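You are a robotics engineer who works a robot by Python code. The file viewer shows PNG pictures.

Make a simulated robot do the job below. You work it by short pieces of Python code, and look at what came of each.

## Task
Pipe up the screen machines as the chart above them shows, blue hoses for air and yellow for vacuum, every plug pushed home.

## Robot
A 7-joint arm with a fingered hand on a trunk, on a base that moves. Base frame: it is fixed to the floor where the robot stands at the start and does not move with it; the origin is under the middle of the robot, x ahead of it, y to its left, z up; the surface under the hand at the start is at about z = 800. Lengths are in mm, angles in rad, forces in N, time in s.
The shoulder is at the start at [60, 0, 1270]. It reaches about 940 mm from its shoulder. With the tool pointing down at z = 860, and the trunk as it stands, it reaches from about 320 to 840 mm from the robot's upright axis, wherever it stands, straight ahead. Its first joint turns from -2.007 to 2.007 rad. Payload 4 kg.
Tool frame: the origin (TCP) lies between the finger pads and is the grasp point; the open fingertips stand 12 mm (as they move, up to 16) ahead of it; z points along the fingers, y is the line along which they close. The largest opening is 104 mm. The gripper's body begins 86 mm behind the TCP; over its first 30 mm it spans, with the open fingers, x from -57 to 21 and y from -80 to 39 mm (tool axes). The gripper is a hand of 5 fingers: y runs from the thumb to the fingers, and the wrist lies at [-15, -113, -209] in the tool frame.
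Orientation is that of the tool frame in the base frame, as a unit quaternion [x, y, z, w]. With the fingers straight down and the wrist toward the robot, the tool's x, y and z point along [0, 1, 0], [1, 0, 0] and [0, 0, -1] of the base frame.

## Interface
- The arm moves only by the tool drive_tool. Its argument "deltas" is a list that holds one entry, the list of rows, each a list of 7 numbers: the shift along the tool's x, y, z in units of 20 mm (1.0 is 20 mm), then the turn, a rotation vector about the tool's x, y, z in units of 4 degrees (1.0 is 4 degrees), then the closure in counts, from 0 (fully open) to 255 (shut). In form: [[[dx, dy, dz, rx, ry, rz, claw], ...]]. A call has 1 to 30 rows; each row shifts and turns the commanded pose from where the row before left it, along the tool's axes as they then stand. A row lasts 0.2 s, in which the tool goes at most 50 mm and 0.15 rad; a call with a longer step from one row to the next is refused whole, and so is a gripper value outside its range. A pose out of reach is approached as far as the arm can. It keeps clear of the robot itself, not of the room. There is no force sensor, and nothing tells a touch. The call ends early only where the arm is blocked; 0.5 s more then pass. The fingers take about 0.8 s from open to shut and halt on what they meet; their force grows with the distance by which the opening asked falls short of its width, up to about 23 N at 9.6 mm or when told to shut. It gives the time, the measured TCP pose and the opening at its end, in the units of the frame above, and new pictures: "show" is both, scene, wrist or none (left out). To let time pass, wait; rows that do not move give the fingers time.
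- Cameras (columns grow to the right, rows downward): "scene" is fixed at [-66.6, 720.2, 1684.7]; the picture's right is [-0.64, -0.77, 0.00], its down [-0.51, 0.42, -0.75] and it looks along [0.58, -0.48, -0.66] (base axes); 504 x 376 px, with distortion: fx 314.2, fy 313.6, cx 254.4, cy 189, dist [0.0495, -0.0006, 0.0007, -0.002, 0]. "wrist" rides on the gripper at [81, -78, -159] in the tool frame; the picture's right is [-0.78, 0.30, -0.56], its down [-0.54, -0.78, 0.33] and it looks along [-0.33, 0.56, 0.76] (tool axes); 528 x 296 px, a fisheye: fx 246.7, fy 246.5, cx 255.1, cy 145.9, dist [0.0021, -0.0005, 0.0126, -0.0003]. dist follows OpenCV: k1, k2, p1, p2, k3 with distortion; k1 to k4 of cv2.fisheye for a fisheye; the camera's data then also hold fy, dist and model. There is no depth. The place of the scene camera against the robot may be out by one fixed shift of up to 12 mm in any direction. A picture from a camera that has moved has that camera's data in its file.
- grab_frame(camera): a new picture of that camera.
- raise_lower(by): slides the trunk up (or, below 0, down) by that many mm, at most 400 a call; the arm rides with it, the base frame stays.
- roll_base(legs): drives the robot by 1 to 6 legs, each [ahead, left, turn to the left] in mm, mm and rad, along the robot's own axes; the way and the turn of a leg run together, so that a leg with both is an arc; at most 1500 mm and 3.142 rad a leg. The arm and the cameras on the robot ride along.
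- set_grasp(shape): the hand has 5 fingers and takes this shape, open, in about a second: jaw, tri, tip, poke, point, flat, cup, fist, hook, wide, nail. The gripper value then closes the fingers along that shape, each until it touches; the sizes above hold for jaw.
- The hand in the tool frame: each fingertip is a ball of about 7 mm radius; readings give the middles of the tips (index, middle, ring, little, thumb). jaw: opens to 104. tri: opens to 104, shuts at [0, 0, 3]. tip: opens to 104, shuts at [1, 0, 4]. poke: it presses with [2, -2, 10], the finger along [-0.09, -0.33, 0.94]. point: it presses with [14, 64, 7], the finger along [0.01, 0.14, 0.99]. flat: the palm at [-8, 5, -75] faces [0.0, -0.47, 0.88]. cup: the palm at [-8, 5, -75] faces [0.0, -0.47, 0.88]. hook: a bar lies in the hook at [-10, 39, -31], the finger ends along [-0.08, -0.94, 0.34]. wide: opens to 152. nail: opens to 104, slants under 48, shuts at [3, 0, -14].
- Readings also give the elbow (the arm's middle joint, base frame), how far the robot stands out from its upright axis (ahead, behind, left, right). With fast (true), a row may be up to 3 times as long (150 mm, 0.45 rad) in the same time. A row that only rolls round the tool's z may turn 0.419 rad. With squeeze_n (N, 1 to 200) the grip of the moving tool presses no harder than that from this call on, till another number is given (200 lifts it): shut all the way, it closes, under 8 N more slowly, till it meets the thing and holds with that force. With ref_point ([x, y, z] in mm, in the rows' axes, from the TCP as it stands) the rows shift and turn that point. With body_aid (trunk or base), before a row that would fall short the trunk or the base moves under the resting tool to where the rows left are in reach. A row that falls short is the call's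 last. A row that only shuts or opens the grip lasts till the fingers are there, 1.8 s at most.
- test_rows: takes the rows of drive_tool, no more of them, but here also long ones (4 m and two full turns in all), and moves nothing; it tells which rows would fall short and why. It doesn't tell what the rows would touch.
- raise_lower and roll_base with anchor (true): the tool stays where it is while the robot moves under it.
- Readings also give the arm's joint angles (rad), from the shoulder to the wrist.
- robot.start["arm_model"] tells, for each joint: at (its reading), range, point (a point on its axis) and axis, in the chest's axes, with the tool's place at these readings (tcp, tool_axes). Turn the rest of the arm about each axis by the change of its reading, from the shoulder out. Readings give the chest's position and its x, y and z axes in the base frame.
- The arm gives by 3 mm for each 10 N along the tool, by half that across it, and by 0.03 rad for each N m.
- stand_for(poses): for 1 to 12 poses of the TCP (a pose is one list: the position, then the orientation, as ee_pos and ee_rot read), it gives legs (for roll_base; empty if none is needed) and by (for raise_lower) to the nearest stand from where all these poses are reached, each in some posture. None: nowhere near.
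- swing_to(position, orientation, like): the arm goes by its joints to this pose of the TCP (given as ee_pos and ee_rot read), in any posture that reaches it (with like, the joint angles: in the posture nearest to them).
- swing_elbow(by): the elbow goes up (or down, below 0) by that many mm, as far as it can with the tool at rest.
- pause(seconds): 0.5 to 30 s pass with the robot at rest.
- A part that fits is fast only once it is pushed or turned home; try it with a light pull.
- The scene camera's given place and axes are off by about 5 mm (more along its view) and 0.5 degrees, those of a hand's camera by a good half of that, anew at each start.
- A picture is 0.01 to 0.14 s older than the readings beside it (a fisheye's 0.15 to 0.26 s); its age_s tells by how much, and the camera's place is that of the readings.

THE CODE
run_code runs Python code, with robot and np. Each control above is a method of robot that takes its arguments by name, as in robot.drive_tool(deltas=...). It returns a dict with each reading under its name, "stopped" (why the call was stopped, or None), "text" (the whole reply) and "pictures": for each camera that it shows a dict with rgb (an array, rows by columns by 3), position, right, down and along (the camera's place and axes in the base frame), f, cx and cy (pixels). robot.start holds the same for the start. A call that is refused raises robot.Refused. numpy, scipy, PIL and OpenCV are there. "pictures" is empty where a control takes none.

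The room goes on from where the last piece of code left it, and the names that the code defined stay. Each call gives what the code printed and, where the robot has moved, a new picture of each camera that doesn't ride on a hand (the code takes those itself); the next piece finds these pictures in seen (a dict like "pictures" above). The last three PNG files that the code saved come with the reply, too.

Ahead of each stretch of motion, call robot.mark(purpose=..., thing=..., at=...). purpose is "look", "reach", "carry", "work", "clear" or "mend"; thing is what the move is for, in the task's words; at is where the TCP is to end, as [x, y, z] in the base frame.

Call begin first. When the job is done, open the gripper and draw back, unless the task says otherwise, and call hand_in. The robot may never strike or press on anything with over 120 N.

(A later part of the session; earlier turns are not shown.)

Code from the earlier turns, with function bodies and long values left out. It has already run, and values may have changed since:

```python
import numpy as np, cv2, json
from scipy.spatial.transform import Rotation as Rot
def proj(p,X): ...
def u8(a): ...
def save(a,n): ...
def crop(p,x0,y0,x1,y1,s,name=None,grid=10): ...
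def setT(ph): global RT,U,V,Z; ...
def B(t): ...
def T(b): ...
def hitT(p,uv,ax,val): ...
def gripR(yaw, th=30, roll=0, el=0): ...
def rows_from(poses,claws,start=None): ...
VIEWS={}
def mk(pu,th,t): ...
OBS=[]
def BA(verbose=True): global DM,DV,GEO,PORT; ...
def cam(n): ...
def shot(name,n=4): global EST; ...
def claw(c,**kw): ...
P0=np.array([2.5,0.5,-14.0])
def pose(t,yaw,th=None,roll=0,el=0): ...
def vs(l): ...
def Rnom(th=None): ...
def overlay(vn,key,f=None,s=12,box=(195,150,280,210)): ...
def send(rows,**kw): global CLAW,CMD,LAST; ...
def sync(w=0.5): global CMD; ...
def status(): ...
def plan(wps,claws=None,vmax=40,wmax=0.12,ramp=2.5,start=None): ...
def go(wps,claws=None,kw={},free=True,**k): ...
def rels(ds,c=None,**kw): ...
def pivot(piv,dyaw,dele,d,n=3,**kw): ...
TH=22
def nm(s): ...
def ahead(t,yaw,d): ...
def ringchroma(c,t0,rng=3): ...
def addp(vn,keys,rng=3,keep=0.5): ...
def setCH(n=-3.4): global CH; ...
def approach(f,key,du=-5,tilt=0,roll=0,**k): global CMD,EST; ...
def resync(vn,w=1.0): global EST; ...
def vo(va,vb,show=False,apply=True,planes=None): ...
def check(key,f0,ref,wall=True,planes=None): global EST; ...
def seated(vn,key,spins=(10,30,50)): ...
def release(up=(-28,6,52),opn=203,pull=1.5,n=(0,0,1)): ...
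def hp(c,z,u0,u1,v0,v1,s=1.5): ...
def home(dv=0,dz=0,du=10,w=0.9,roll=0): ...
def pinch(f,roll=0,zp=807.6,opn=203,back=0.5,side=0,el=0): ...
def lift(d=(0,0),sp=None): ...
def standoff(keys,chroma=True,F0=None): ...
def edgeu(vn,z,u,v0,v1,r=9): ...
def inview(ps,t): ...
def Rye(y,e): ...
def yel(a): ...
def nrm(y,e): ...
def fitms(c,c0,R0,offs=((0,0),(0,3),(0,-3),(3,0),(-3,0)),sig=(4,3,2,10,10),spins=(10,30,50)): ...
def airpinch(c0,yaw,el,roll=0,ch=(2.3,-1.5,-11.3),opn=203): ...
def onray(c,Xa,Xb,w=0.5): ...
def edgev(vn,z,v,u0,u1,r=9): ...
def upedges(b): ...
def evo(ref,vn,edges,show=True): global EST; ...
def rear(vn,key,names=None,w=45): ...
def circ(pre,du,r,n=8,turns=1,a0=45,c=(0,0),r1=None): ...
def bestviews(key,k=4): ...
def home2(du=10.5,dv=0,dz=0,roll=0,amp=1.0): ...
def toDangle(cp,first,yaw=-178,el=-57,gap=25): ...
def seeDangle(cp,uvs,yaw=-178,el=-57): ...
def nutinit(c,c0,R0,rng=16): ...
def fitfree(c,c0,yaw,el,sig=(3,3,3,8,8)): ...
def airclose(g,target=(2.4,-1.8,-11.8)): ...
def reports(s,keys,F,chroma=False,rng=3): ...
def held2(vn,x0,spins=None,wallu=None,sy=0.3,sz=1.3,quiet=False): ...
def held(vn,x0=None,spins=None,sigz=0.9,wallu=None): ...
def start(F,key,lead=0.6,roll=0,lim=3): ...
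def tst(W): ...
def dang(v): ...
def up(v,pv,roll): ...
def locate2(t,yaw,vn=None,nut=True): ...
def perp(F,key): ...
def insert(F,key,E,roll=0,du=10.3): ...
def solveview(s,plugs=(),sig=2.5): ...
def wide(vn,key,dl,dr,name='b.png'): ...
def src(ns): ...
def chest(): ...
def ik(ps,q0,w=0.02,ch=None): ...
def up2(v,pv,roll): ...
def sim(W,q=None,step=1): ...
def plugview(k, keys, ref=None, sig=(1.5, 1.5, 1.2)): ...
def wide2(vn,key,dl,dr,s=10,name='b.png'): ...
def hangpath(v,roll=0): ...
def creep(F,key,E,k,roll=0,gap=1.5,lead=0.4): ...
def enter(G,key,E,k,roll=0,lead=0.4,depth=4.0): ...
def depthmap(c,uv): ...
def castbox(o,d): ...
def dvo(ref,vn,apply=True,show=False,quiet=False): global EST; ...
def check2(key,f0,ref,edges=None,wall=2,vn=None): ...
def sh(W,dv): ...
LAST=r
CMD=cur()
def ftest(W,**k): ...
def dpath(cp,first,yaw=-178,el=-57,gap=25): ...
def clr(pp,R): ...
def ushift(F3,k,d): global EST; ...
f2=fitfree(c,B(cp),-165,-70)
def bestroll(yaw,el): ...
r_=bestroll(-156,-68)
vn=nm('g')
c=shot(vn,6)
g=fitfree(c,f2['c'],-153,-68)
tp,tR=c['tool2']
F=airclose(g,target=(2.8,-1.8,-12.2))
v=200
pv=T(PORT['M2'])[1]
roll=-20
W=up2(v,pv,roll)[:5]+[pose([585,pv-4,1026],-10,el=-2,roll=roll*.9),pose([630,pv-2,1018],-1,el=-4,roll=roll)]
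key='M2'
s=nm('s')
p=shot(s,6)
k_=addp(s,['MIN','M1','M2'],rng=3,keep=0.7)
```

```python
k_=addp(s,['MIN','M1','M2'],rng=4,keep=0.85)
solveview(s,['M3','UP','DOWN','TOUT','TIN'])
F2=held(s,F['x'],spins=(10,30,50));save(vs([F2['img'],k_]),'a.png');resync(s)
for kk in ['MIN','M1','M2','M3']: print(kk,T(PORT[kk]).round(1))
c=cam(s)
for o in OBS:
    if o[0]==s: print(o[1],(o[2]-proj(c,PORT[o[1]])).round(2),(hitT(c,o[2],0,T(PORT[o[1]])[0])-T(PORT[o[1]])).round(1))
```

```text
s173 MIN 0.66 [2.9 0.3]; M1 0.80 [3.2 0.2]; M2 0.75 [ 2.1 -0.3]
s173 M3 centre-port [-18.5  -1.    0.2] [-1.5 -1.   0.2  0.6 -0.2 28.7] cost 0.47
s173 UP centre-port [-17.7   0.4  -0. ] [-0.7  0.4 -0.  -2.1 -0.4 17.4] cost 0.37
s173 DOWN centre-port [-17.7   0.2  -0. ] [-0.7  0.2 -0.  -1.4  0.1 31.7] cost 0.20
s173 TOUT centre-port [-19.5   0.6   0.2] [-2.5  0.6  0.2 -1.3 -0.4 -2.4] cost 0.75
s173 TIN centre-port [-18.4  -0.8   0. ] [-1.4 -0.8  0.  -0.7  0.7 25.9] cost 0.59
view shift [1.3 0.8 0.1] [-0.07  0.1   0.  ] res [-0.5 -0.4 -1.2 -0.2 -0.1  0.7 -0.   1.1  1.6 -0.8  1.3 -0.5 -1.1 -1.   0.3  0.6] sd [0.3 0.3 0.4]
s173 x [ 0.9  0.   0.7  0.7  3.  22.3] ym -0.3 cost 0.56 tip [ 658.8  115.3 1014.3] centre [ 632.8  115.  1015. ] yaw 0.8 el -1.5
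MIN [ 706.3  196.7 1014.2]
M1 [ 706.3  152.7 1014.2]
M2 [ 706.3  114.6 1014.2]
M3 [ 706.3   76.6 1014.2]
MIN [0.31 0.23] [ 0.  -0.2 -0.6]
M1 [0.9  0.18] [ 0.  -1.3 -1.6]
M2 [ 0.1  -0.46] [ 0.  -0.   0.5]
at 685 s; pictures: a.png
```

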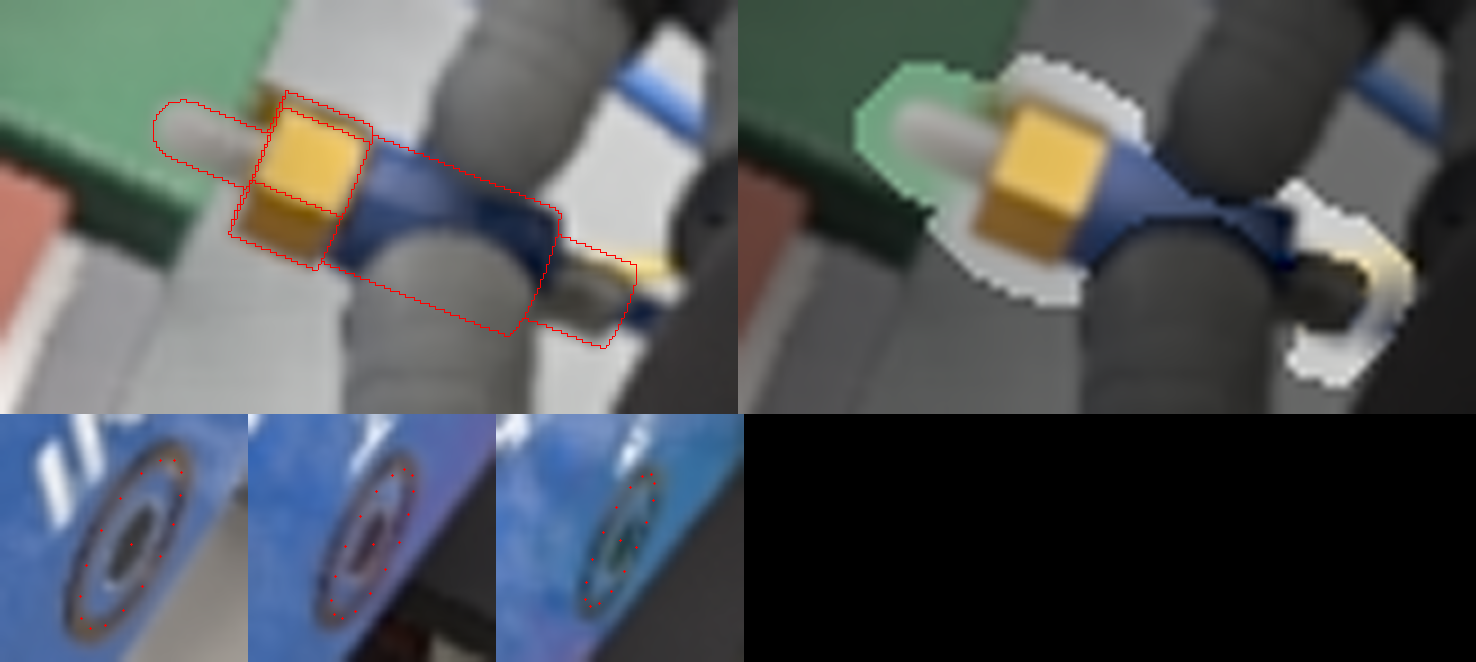

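```python
mk('work','blue hose plug into air manifold 2',T(PORT[key])-[17,0,0])
approach(F2,key,du=-6,tilt=0,roll=roll)
F3=check2(key,F2,s);k=F3['vn'];pc,pt,n=perp(F3,key);print(pc,pt,n)
d=plugview(k,['M3','UP','DOWN','TOUT'],s)
crop(VIEWS[k],0,0,528,296,3,'b.png',grid=20)
```

```text
t 686.7 pinch [ 671.1  113.6 1018.4] yaw -1.7 el -2.7 roll -20.0 gap 5.2 dev [-1.5  0.9  0.5] [ 0.04  0.11 -0.06] q [0.04, 0.852, 0.693, 1.368, 1.515, -1.403, -0.778] [4.1, 8.1, -14.1] [2.7, -11.4, -15.6]
dvo s173 k174 d [-4.5 -0.8 -0.4] [ 0.18  0.2  -0.04] sd [0.17 0.2  0.36] rms 0.44
k174 x [ 0.4 -0.1  0.6 -1.6 -1.8 21.3] ym -0.3 cost 0.58 tip [ 695.3  113.2 1011.9] centre [ 669.4  114.9 1013.8] yaw -3.8 el -4.1
   tip-port [-11.1  -1.4  -2.3] centre-port [-36.9   0.3  -0.4] dev [-4.   0.2 -0.5]
0.5170552605906921 0.5852494646082457 [ 0.71597491 -0.69812602]
k174 M3 centre-port [-18.4  -0.3   0.1] [-1.4 -0.3  0.1  1.3  0.5 29.6] cost 0.39
s173 M3 centre-port [-17.2  -0.3   0.2] [-0.2 -0.3  0.2  0.4 -0.4 28.5] cost 0.46
k174 UP centre-port [-18.5   1.1  -0. ] [-1.5  1.1 -0.  -1.5  0.3 19.5] cost 0.33
s173 UP centre-port [-16.6   0.9  -0. ] [ 0.4  0.9 -0.  -1.9 -0.  18.4] cost 0.37
k174 DOWN centre-port [-17.2   0.3  -0. ] [-0.2  0.3 -0.  -0.   0.  30. ] cost 0.02
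s173 DOWN centre-port [-16.6   0.7   0.1] [ 0.4  0.7  0.1 -1.4  0.1 31.7] cost 0.19
k174 TOUT centre-port [-19.    1.3   0.2] [-2.   1.3  0.2 -0.4  0.9 57.4] cost 0.89
s173 TOUT centre-port [-18.5   0.5   0. ] [-1.5  0.5  0.  -1.3 -0.6 -2.7] cost 0.80
shift [ 1.1 -0.   0.1] res [-0.3 -0.4 -1.9 -1.   0.8  1.2  1.5  0.3] sd [0.2 0.5 0.5]
at 687 s; pictures: scene, a.png, b.png
```

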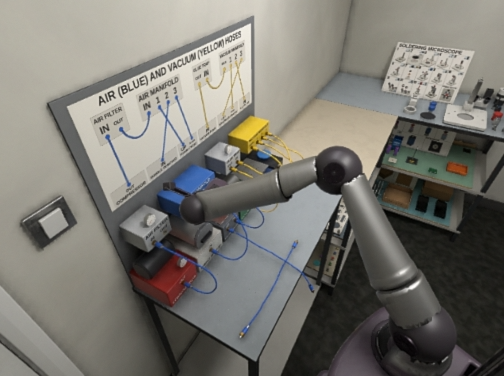

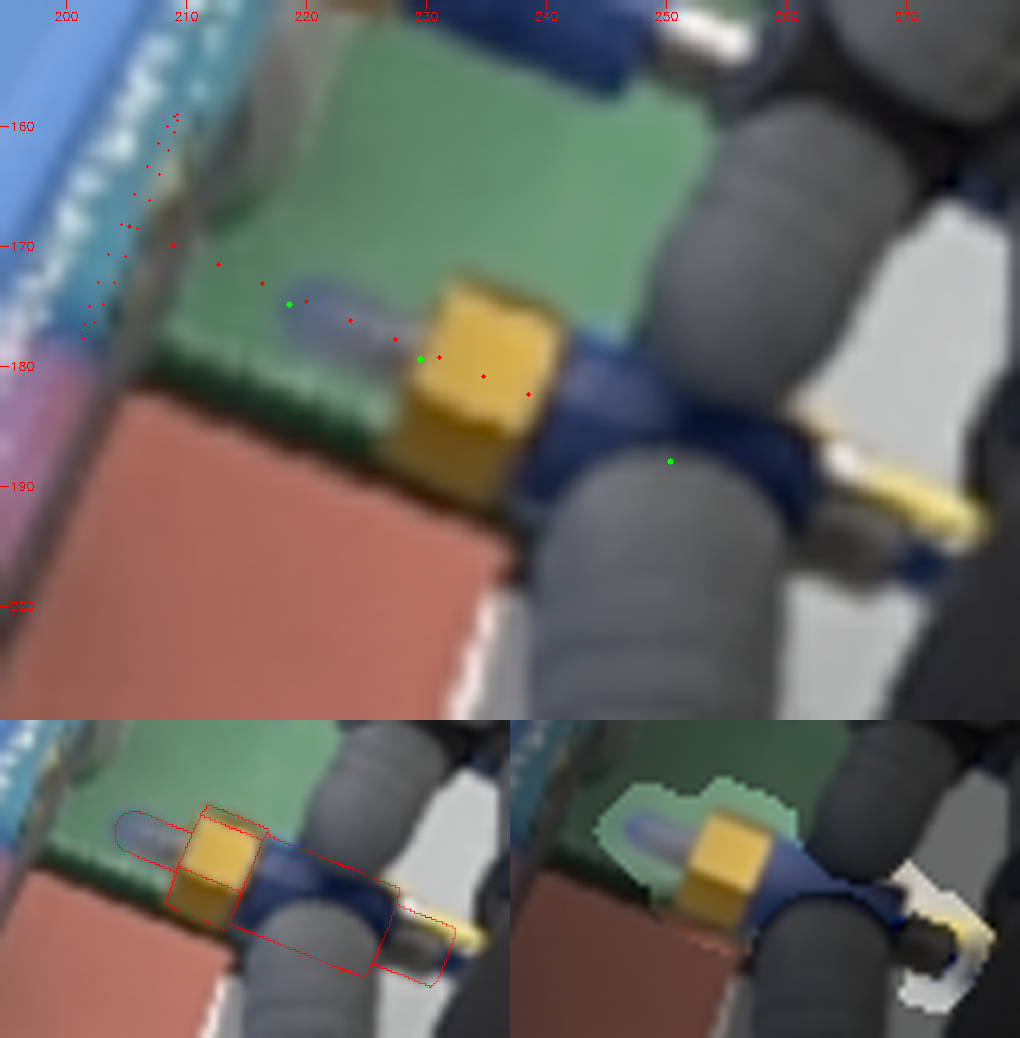

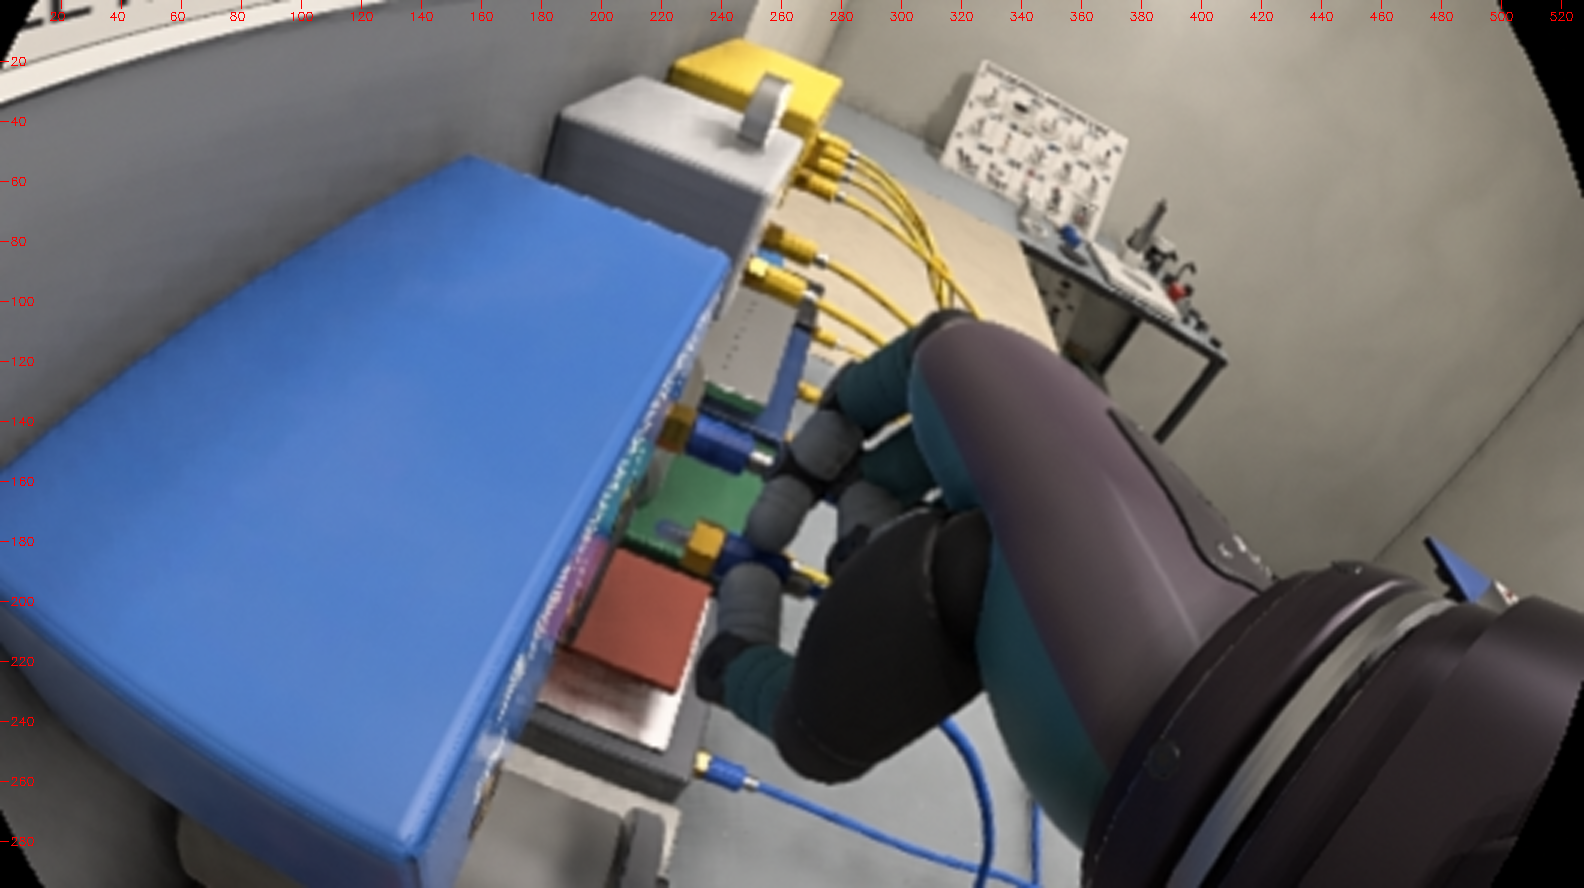

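```python
for vv in (s,k):
    for x0 in (np.r_[0.6,0,0.7,1.5,4,22],np.r_[0.6,0,0.7,-1.5,-2,22]):
        f=held(vv,x0)
a=VIEWS[s]['rgb'][165:205,210:280];b=VIEWS[k]['rgb'][165:205,210:280]
save(u8(cv2.resize(np.vstack([a,b]).astype(np.float32),None,fx=14,fy=14,interpolation=cv2.INTER_CUBIC)),'a.png')
```

```text
s173 x [ 0.6  0.1  0.7  0.   1.8 22.3] ym -0.3 cost 0.55 tip [ 658.6  114.9 1013.9] centre [ 632.6  115.  1015. ] yaw -0.3 el -2.5
s173 x [ 0.5  0.   0.6 -0.9 -0.2 22.4] ym -0.3 cost 0.56 tip [ 658.4  114.1 1013.1] centre [ 632.4  114.9 1014.9] yaw -1.8 el -4.0
k174 x [ 0.4  0.1  1.1 -1.5 -2.  21.5] ym -0.3 cost 0.58 tip [ 695.3  113.6 1012.3] centre [ 669.5  115.4 1014.3] yaw -3.9 el -4.4
k174 x [ 0.2 -0.2  0.3 -2.3 -3.3 21.6] ym -0.3 cost 0.59 tip [ 695.1  112.6 1011.2] centre [ 669.3  114.8 1013.6] yaw -5.0 el -5.3
at 687 s; pictures: a.png
```

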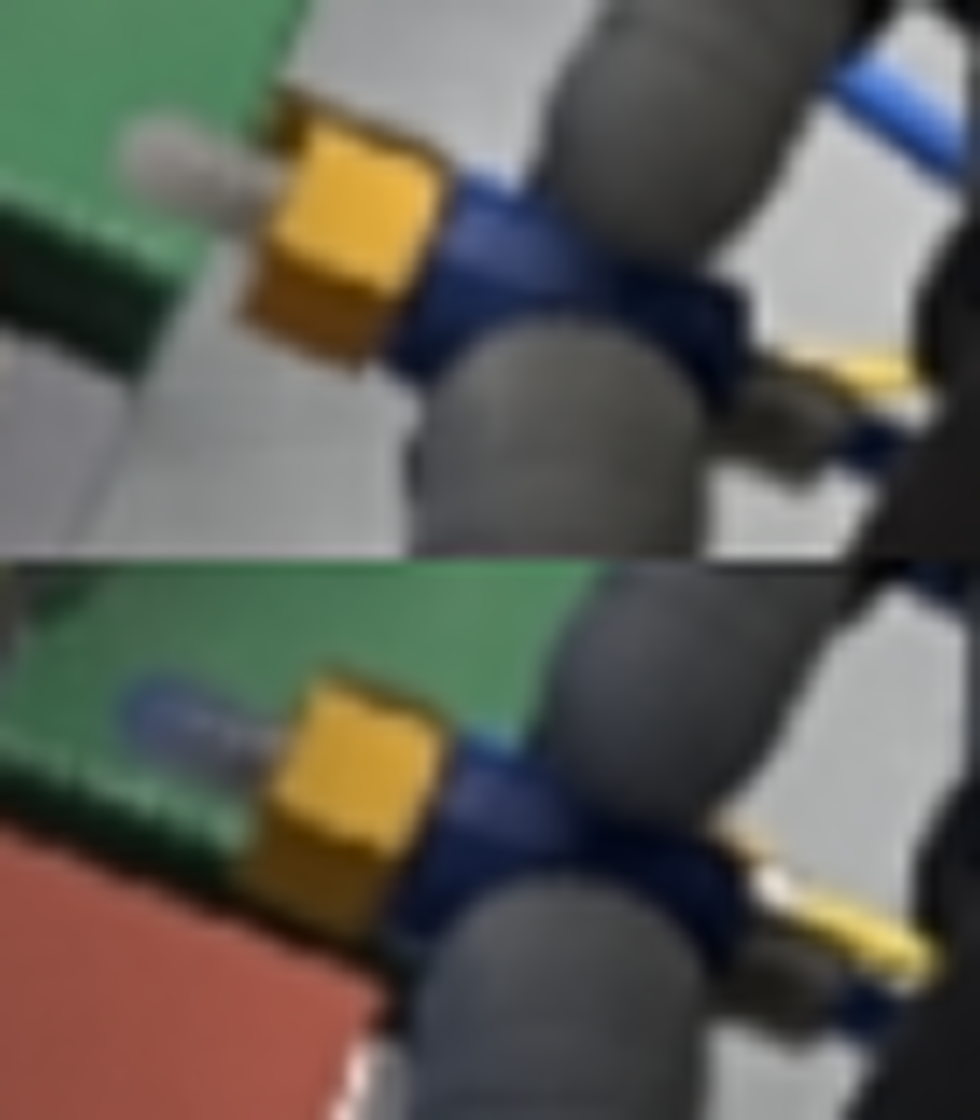

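```python
def creep2(F,key,k,dyaw,de,e,gap=2.0):
    Rd=Rot.from_rotvec(Z*np.radians(dyaw)-V*np.radians(de)).as_matrix();p0,R0=CMD;c0=p0+R0@F['tipt'];r=-e[0]-gap
    ps=[(c0+Rd@(p0-c0)+B([r*f,-0.85*e[1],-0.85*e[2]]),Rd@R0) for f in (0.4,1.0)]
    send(rows_from(ps,[255,255],CMD));status()
    G=check2(key,F,k);pc,pt,n=perp(G,key);print('in-picture: centre %.1f tip %.1f'%(pc,pt));return G
ushift(F3,k,[1.2])
G=creep2(F3,key,k,2.2,2.0,np.array([-9.9,-0.7,-1.6]),gap=2.5)
```

```text
t 687.6 pinch [ 679.1  112.3 1018.5] yaw 0.2 el -0.6 roll -19.8 gap 5.2 dev [-0.3 -0.2  0.1] [ 0.27 -0.05 -0.32] q [0.051, 0.846, 0.693, 1.386, 1.482, -1.356, -0.749] [4.1, 8.1, -14.1] [2.7, -11.4, -15.6]
dvo k174 k175 d [0.2 0.7 0.6] [-0.27 -0.18  0.03] sd [0.09 0.1  0.12] rms 0.19
k175 x [-0.  -0.1  1.  -2.2 -4.2 20.2] ym -0.3 cost 0.62 tip [ 703.6  113.4 1013.3] centre [ 677.7  114.9 1015. ] yaw -3.3 el -3.9
   tip-port [-2.8 -1.2 -0.9] centre-port [-28.7   0.3   0.8] dev [-2.7  0.4 -0.1]
in-picture: centre -0.4 tip -0.2
at 688 s; pictures: scene, a.png
```

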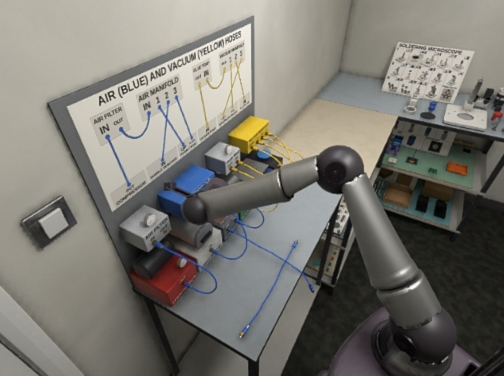

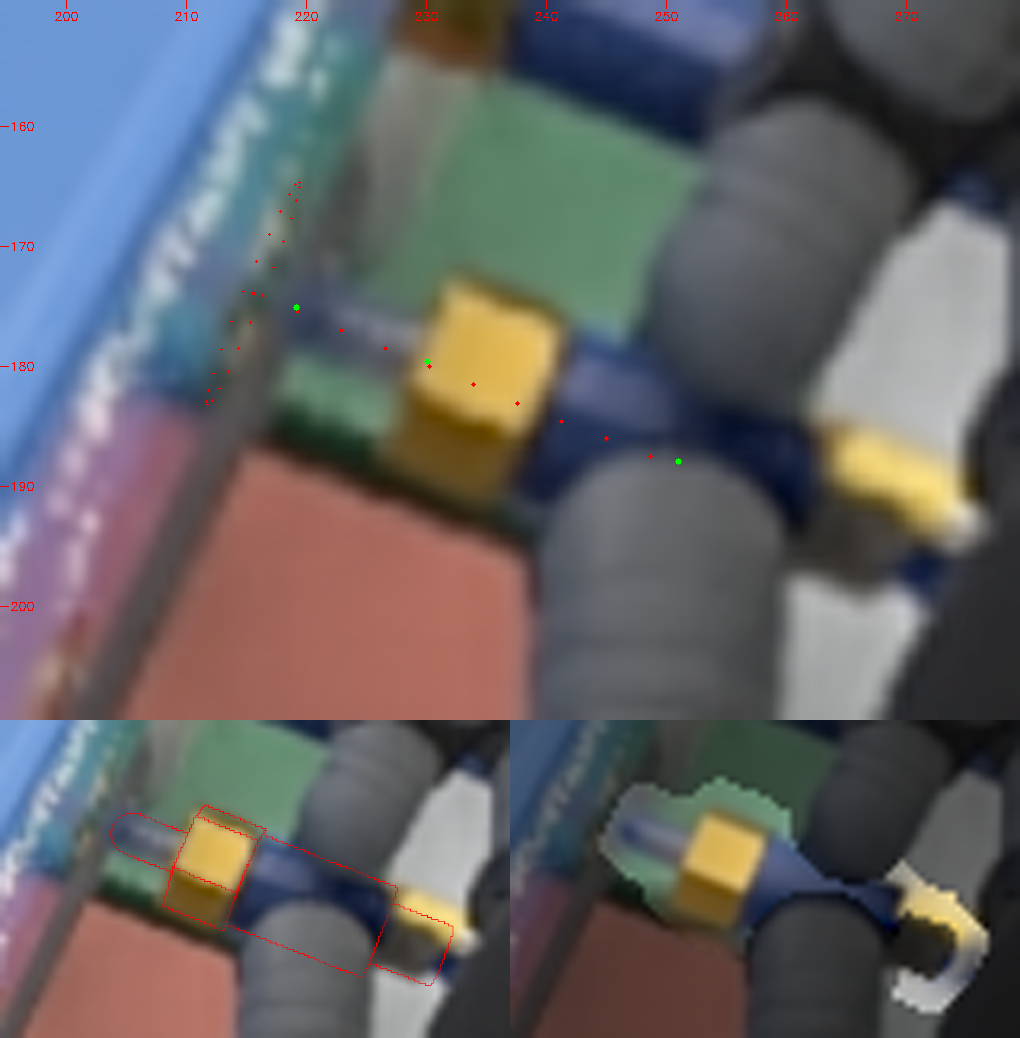

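```python
G=enter(G,key,None,k,roll,lead=0.5,depth=4.0)
```

```text
t 688.8 pinch [ 683.9  113.7 1017.6] yaw 0.3 el -0.6 roll -19.9 gap 4.5 dev [-2.2  0.6 -0.5] [ 0.12 -0.03 -0.21] q [0.042, 0.86, 0.689, 1.358, 1.48, -1.358, -0.763] [4.3, 8.7, -13.1] [2.6, -11.0, -16.5]
dvo k174 k176 d [2.  0.2 0.8] [-0.09 -0.12  0.06] sd [0.1  0.1  0.11] rms 0.21
k176 x [-1.6 -1.1  0.3  0.4 -3.2 18.2] ym -0.8 cost 1.16 tip [ 709.4  113.8 1013.5] centre [ 683.4  114.  1015.3] yaw -0.3 el -3.9
   tip-port [ 3.  -0.8 -0.7] centre-port [-22.9  -0.6   1.1] dev [-2.   0.1  0.8]
in-picture: centre -1.2 tip -0.1
at 689 s; pictures: scene, a.png
```

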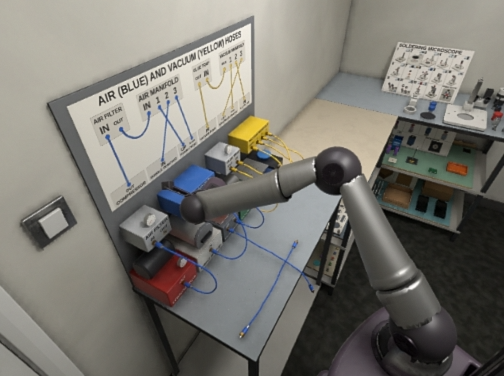

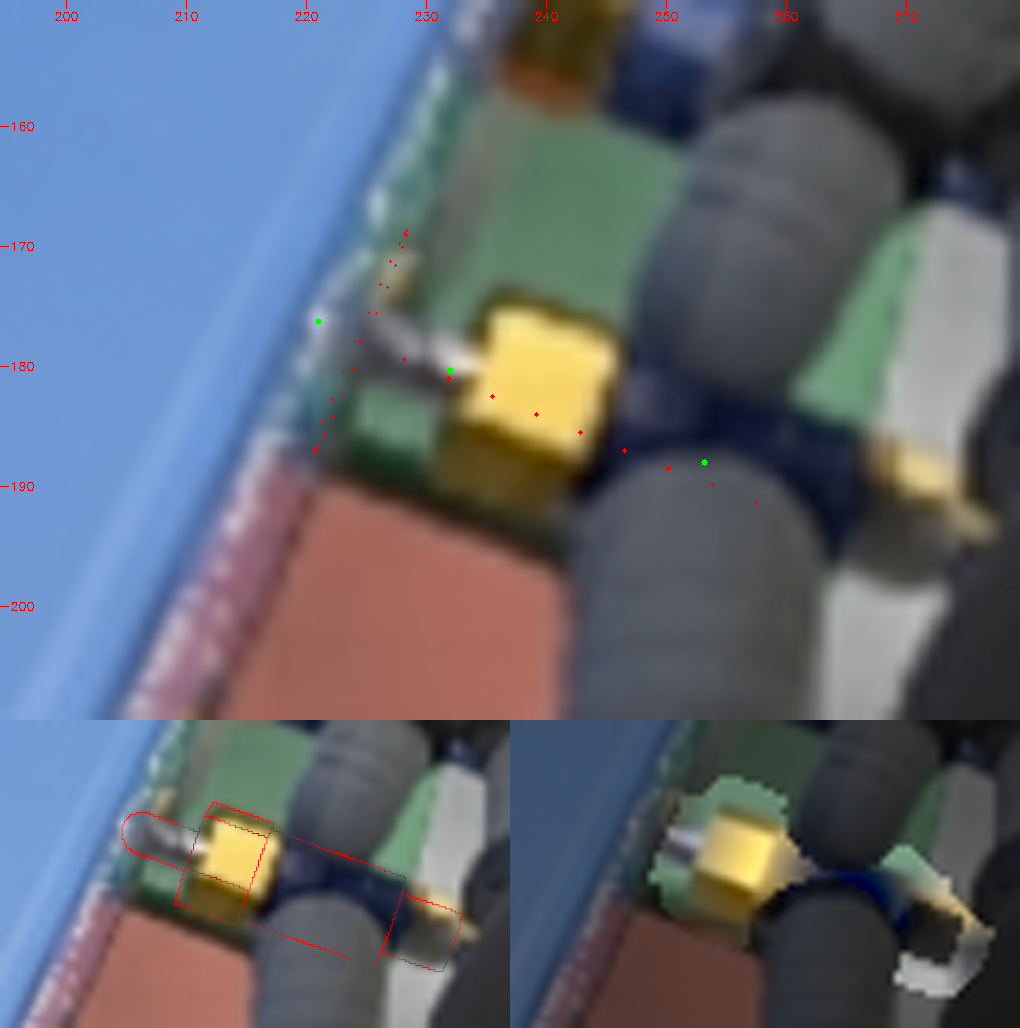

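```python
def refit(G,key,x0s,wall=2):
    vn=G['vn'];t=T(PORT[key]);cc=T(cam(vn)['position']);zt=1057 if t[2]>950 else 878
    wu=t[0]-wall*0.6-max(0,cc[0]-t[0])*(zt-t[2])/(cc[2]-zt)
    f=min([held(vn,np.array(x,float),wallu=wu) for x in x0s],key=lambda f:f['cost']);f['vn']=vn;f['e']=T(f['tip']-PORT[key])
    print('   tip-port',f['e'].round(1),'centre-port',T(f['c']-PORT[key]).round(1),np.round(perp(f,key)[:2],1))
    save(vs([overlay(vn,key,f),cv2.resize(f['img'],(1020,int(f['img'].shape[0]*1020/f['img'].shape[1])))]),'a.png');return f
G=refit(G,key,[(-3,-1,0.3,1,-3,18),(-3,-0.8,0.8,3,0,18),(-3,-1,0.3,-1,-6,18)])
```

```text
k176 x [-2.6 -0.4  1.1  1.5  2.  19.2] ym -0.8 cost 0.61 tip [ 708.5  116.  1016.1] centre [ 682.5  114.9 1015.8] yaw 2.4 el 0.7
k176 x [-2.6 -0.2  1.3  1.5  2.2 19.7] ym -0.8 cost 0.63 tip [ 708.5  116.2 1016.3] centre [ 682.5  115.1 1015.9] yaw 2.5 el 0.8
k176 x [-2.6 -0.4  1.   1.4  1.9 19. ] ym -0.8 cost 0.61 tip [ 708.4  115.9 1016. ] centre [ 682.5  114.8 1015.7] yaw 2.3 el 0.6
   tip-port [2.1 1.4 1.9] centre-port [-23.9   0.3   1.6] [-0.9 -0.3]
at 689 s; pictures: a.png
```

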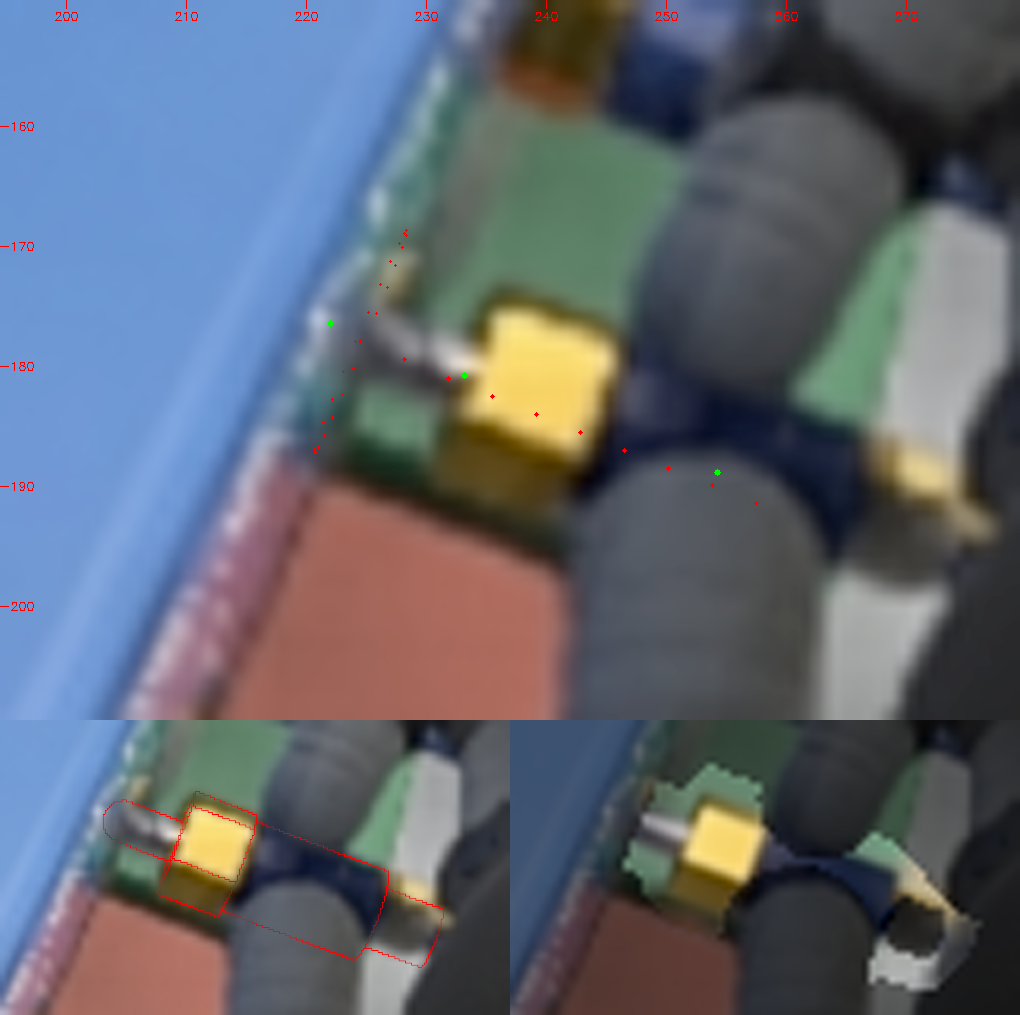

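```python
home2(10.0,0,-0.4,roll)
H=check2(key,G,k);vn=H['vn'];print(perp(H,key)[:2])
wide2(vn,key,20,55,s=12)
```

```text
t 691.2 pinch [ 691.3  114.2 1017.6] yaw 0.2 el -0.5 roll -19.9 gap 4.9 dev [-4.9 -0.   0.3] [ 0.12 -0.17 -0.3 ] q [0.026, 0.883, 0.684, 1.318, 1.48, -1.363, -0.778] [3.2, 8.8, -13.2] [2.6, -11.0, -16.5]
dvo k174 k177 d [0.  0.4 0.6] [-0.11 -0.05  0.07] sd [0.12 0.11 0.11] rms 0.24
k177 x [-4.  -1.   0.2  2.8  1.6 26.4] ym -0.9 cost 0.66 tip [ 712.3  116.  1014.6] centre [ 686.3  114.4 1014.6] yaw 3.4 el -0.1
   tip-port [5.9 1.4 0.3] centre-port [-20.   -0.2   0.4] dev [-6.8 -0.7  1. ]
(-0.404940704283231, 0.7504104720673488)
at 691 s; pictures: scene, a.png, b.png
```

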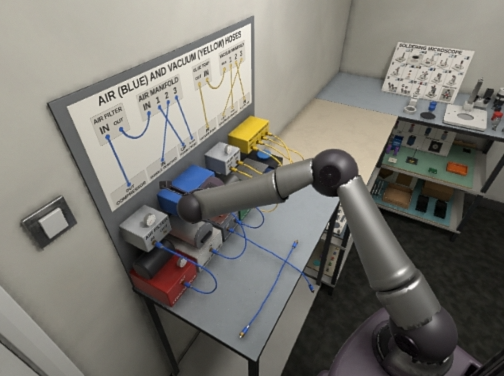

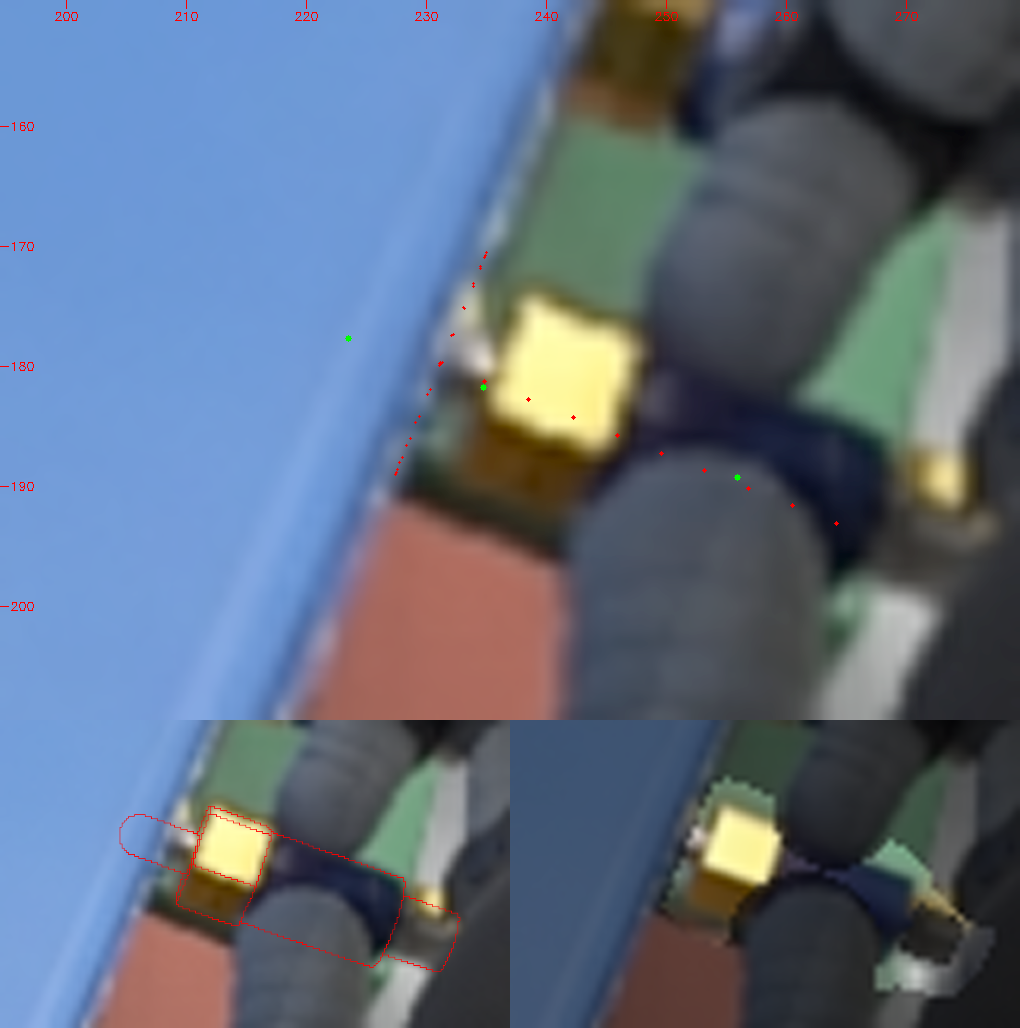

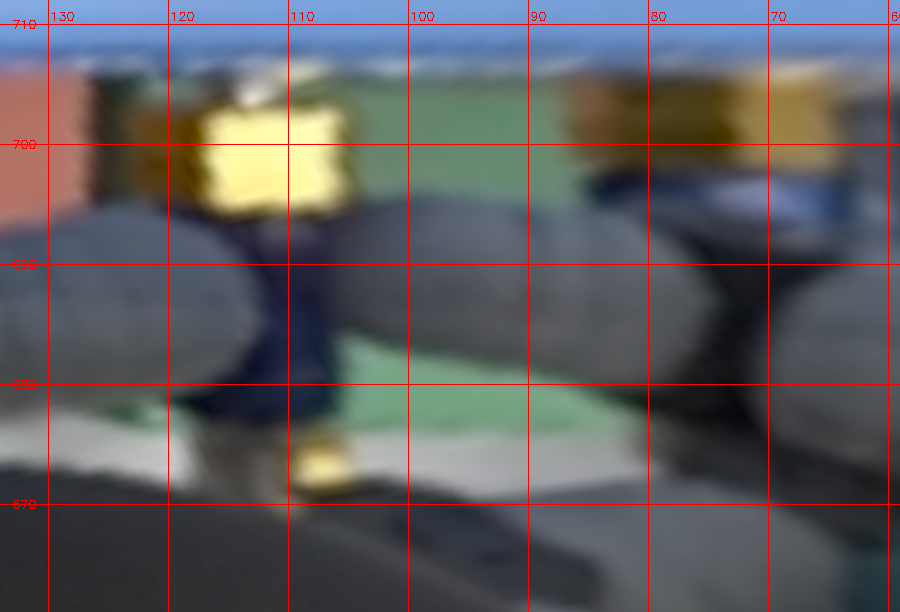

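```python
rels([[0.8,0.9,-0.3],[0.9,0.6,-0.7],[0.9,-0.6,-0.5],[0.8,-0.9,0.6],[0.6,0.4,0.8],[0,0.4,0],[0,0,0]])
H=check2(key,H,k);vn=H['vn'];print(perp(H,key)[:2])
wide2(vn,key,20,55,s=12)
```

```text
t 692.7 pinch [ 691.5  114.2 1017.6] yaw 0.2 el -0.5 roll -20.0 gap 5.0 dev [-8.7 -0.9  0.4] [ 0.01 -0.15 -0.33] q [0.023, 0.888, 0.682, 1.312, 1.477, -1.363, -0.782] [3.2, 8.8, -13.2] [2.6, -11.0, -16.5]
dvo k174 k178 d [ 1.9 -0.4  0.3] [-0.08 -0.02  0.09] sd [0.13 0.12 0.11] rms 0.26
k178 x [-3.8 -0.9  0.5  3.7  3.  26.6] ym -0.9 cost 0.59 tip [ 714.5  116.6 1015.1] centre [ 688.6  114.5 1014.8] yaw 4.7 el 0.8
   tip-port [8.2 2.  0.9] centre-port [-17.7  -0.2   0.6] dev [-8.7 -1.6  1. ]
(-0.5187736862106996, 0.7809904046389081)
at 693 s; pictures: scene, a.png, b.png
```

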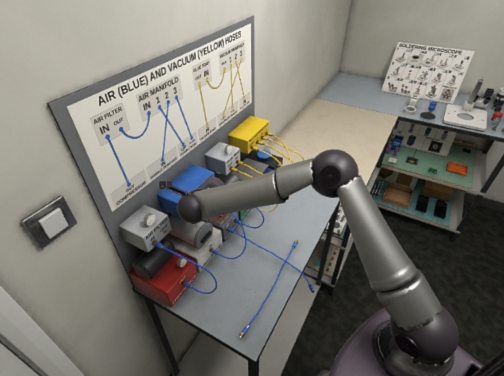

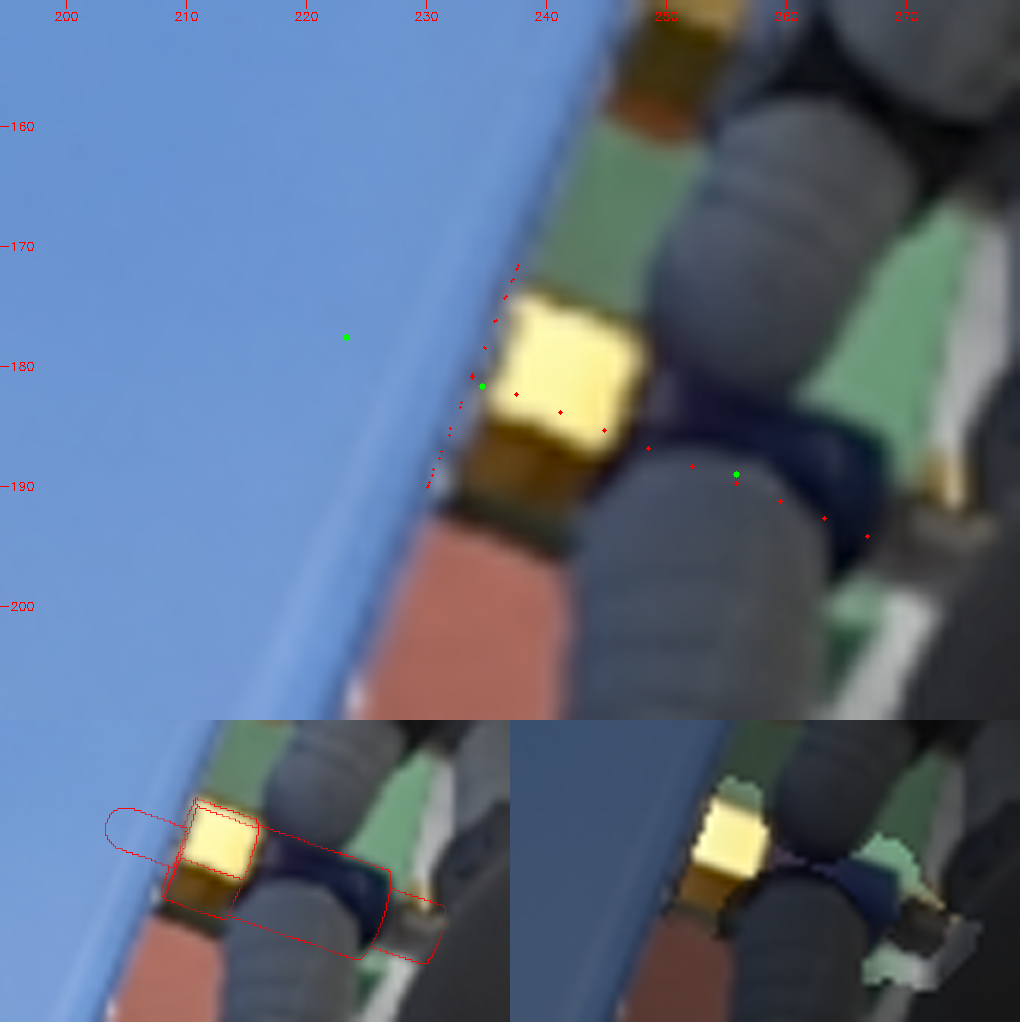

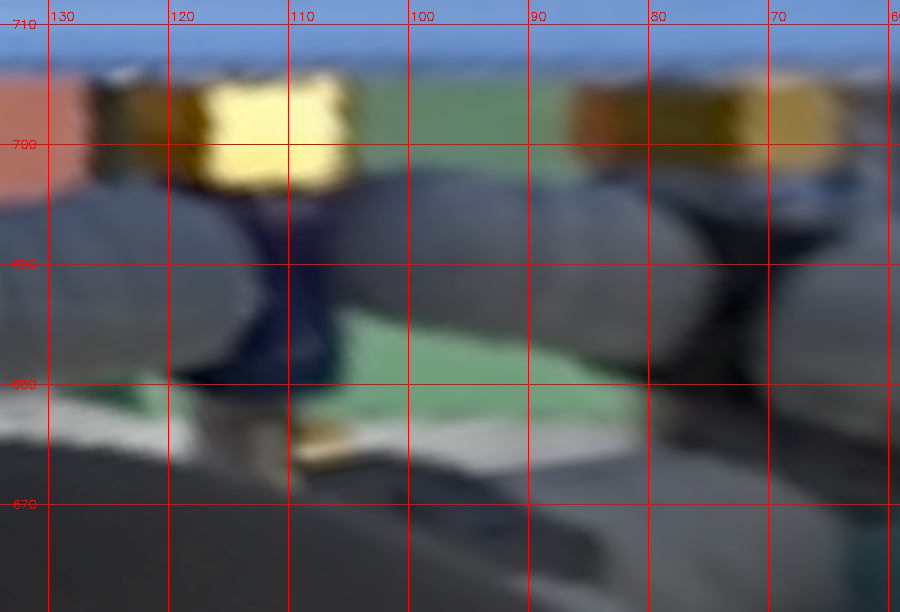

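```python
rels([[0.6,0.8,-0.5],[0.7,0.2,-0.7],[0.6,-1.0,0.3],[0.4,-0.2,0.7],[0,0.4,0],[0,0,0]])
H=check2(key,H,k);vn=H['vn'];print(perp(H,key)[:2])
wide2(vn,key,20,55,s=12)
```

```text
t 694.0 pinch [ 691.6  114.3 1017.9] yaw 0.2 el -0.5 roll -20.1 gap 5.0 dev [-10.9  -1.    0.9] [-0.1  -0.13 -0.35] q [0.019, 0.89, 0.681, 1.307, 1.478, -1.363, -0.784] [3.2, 8.8, -13.2] [1.7, -10.5, -16.2]
dvo k174 k179 d [ 1.8 -0.4  0.1] [-0.06 -0.02  0.05] sd [0.13 0.12 0.12] rms 0.26
k179 x [-4.  -1.6 -0.8  3.5  1.2 26.7] ym -1.2 cost 0.56 tip [ 714.5  115.1 1013.6] centre [ 688.6  113.3 1014. ] yaw 3.9 el -0.9
   tip-port [ 8.2  0.5 -0.6] centre-port [-17.8  -1.3  -0.2] dev [-10.8  -1.8   1.4]
(-0.7995945704351223, 0.7495018555694084)
at 694 s; pictures: scene, a.png, b.png
```

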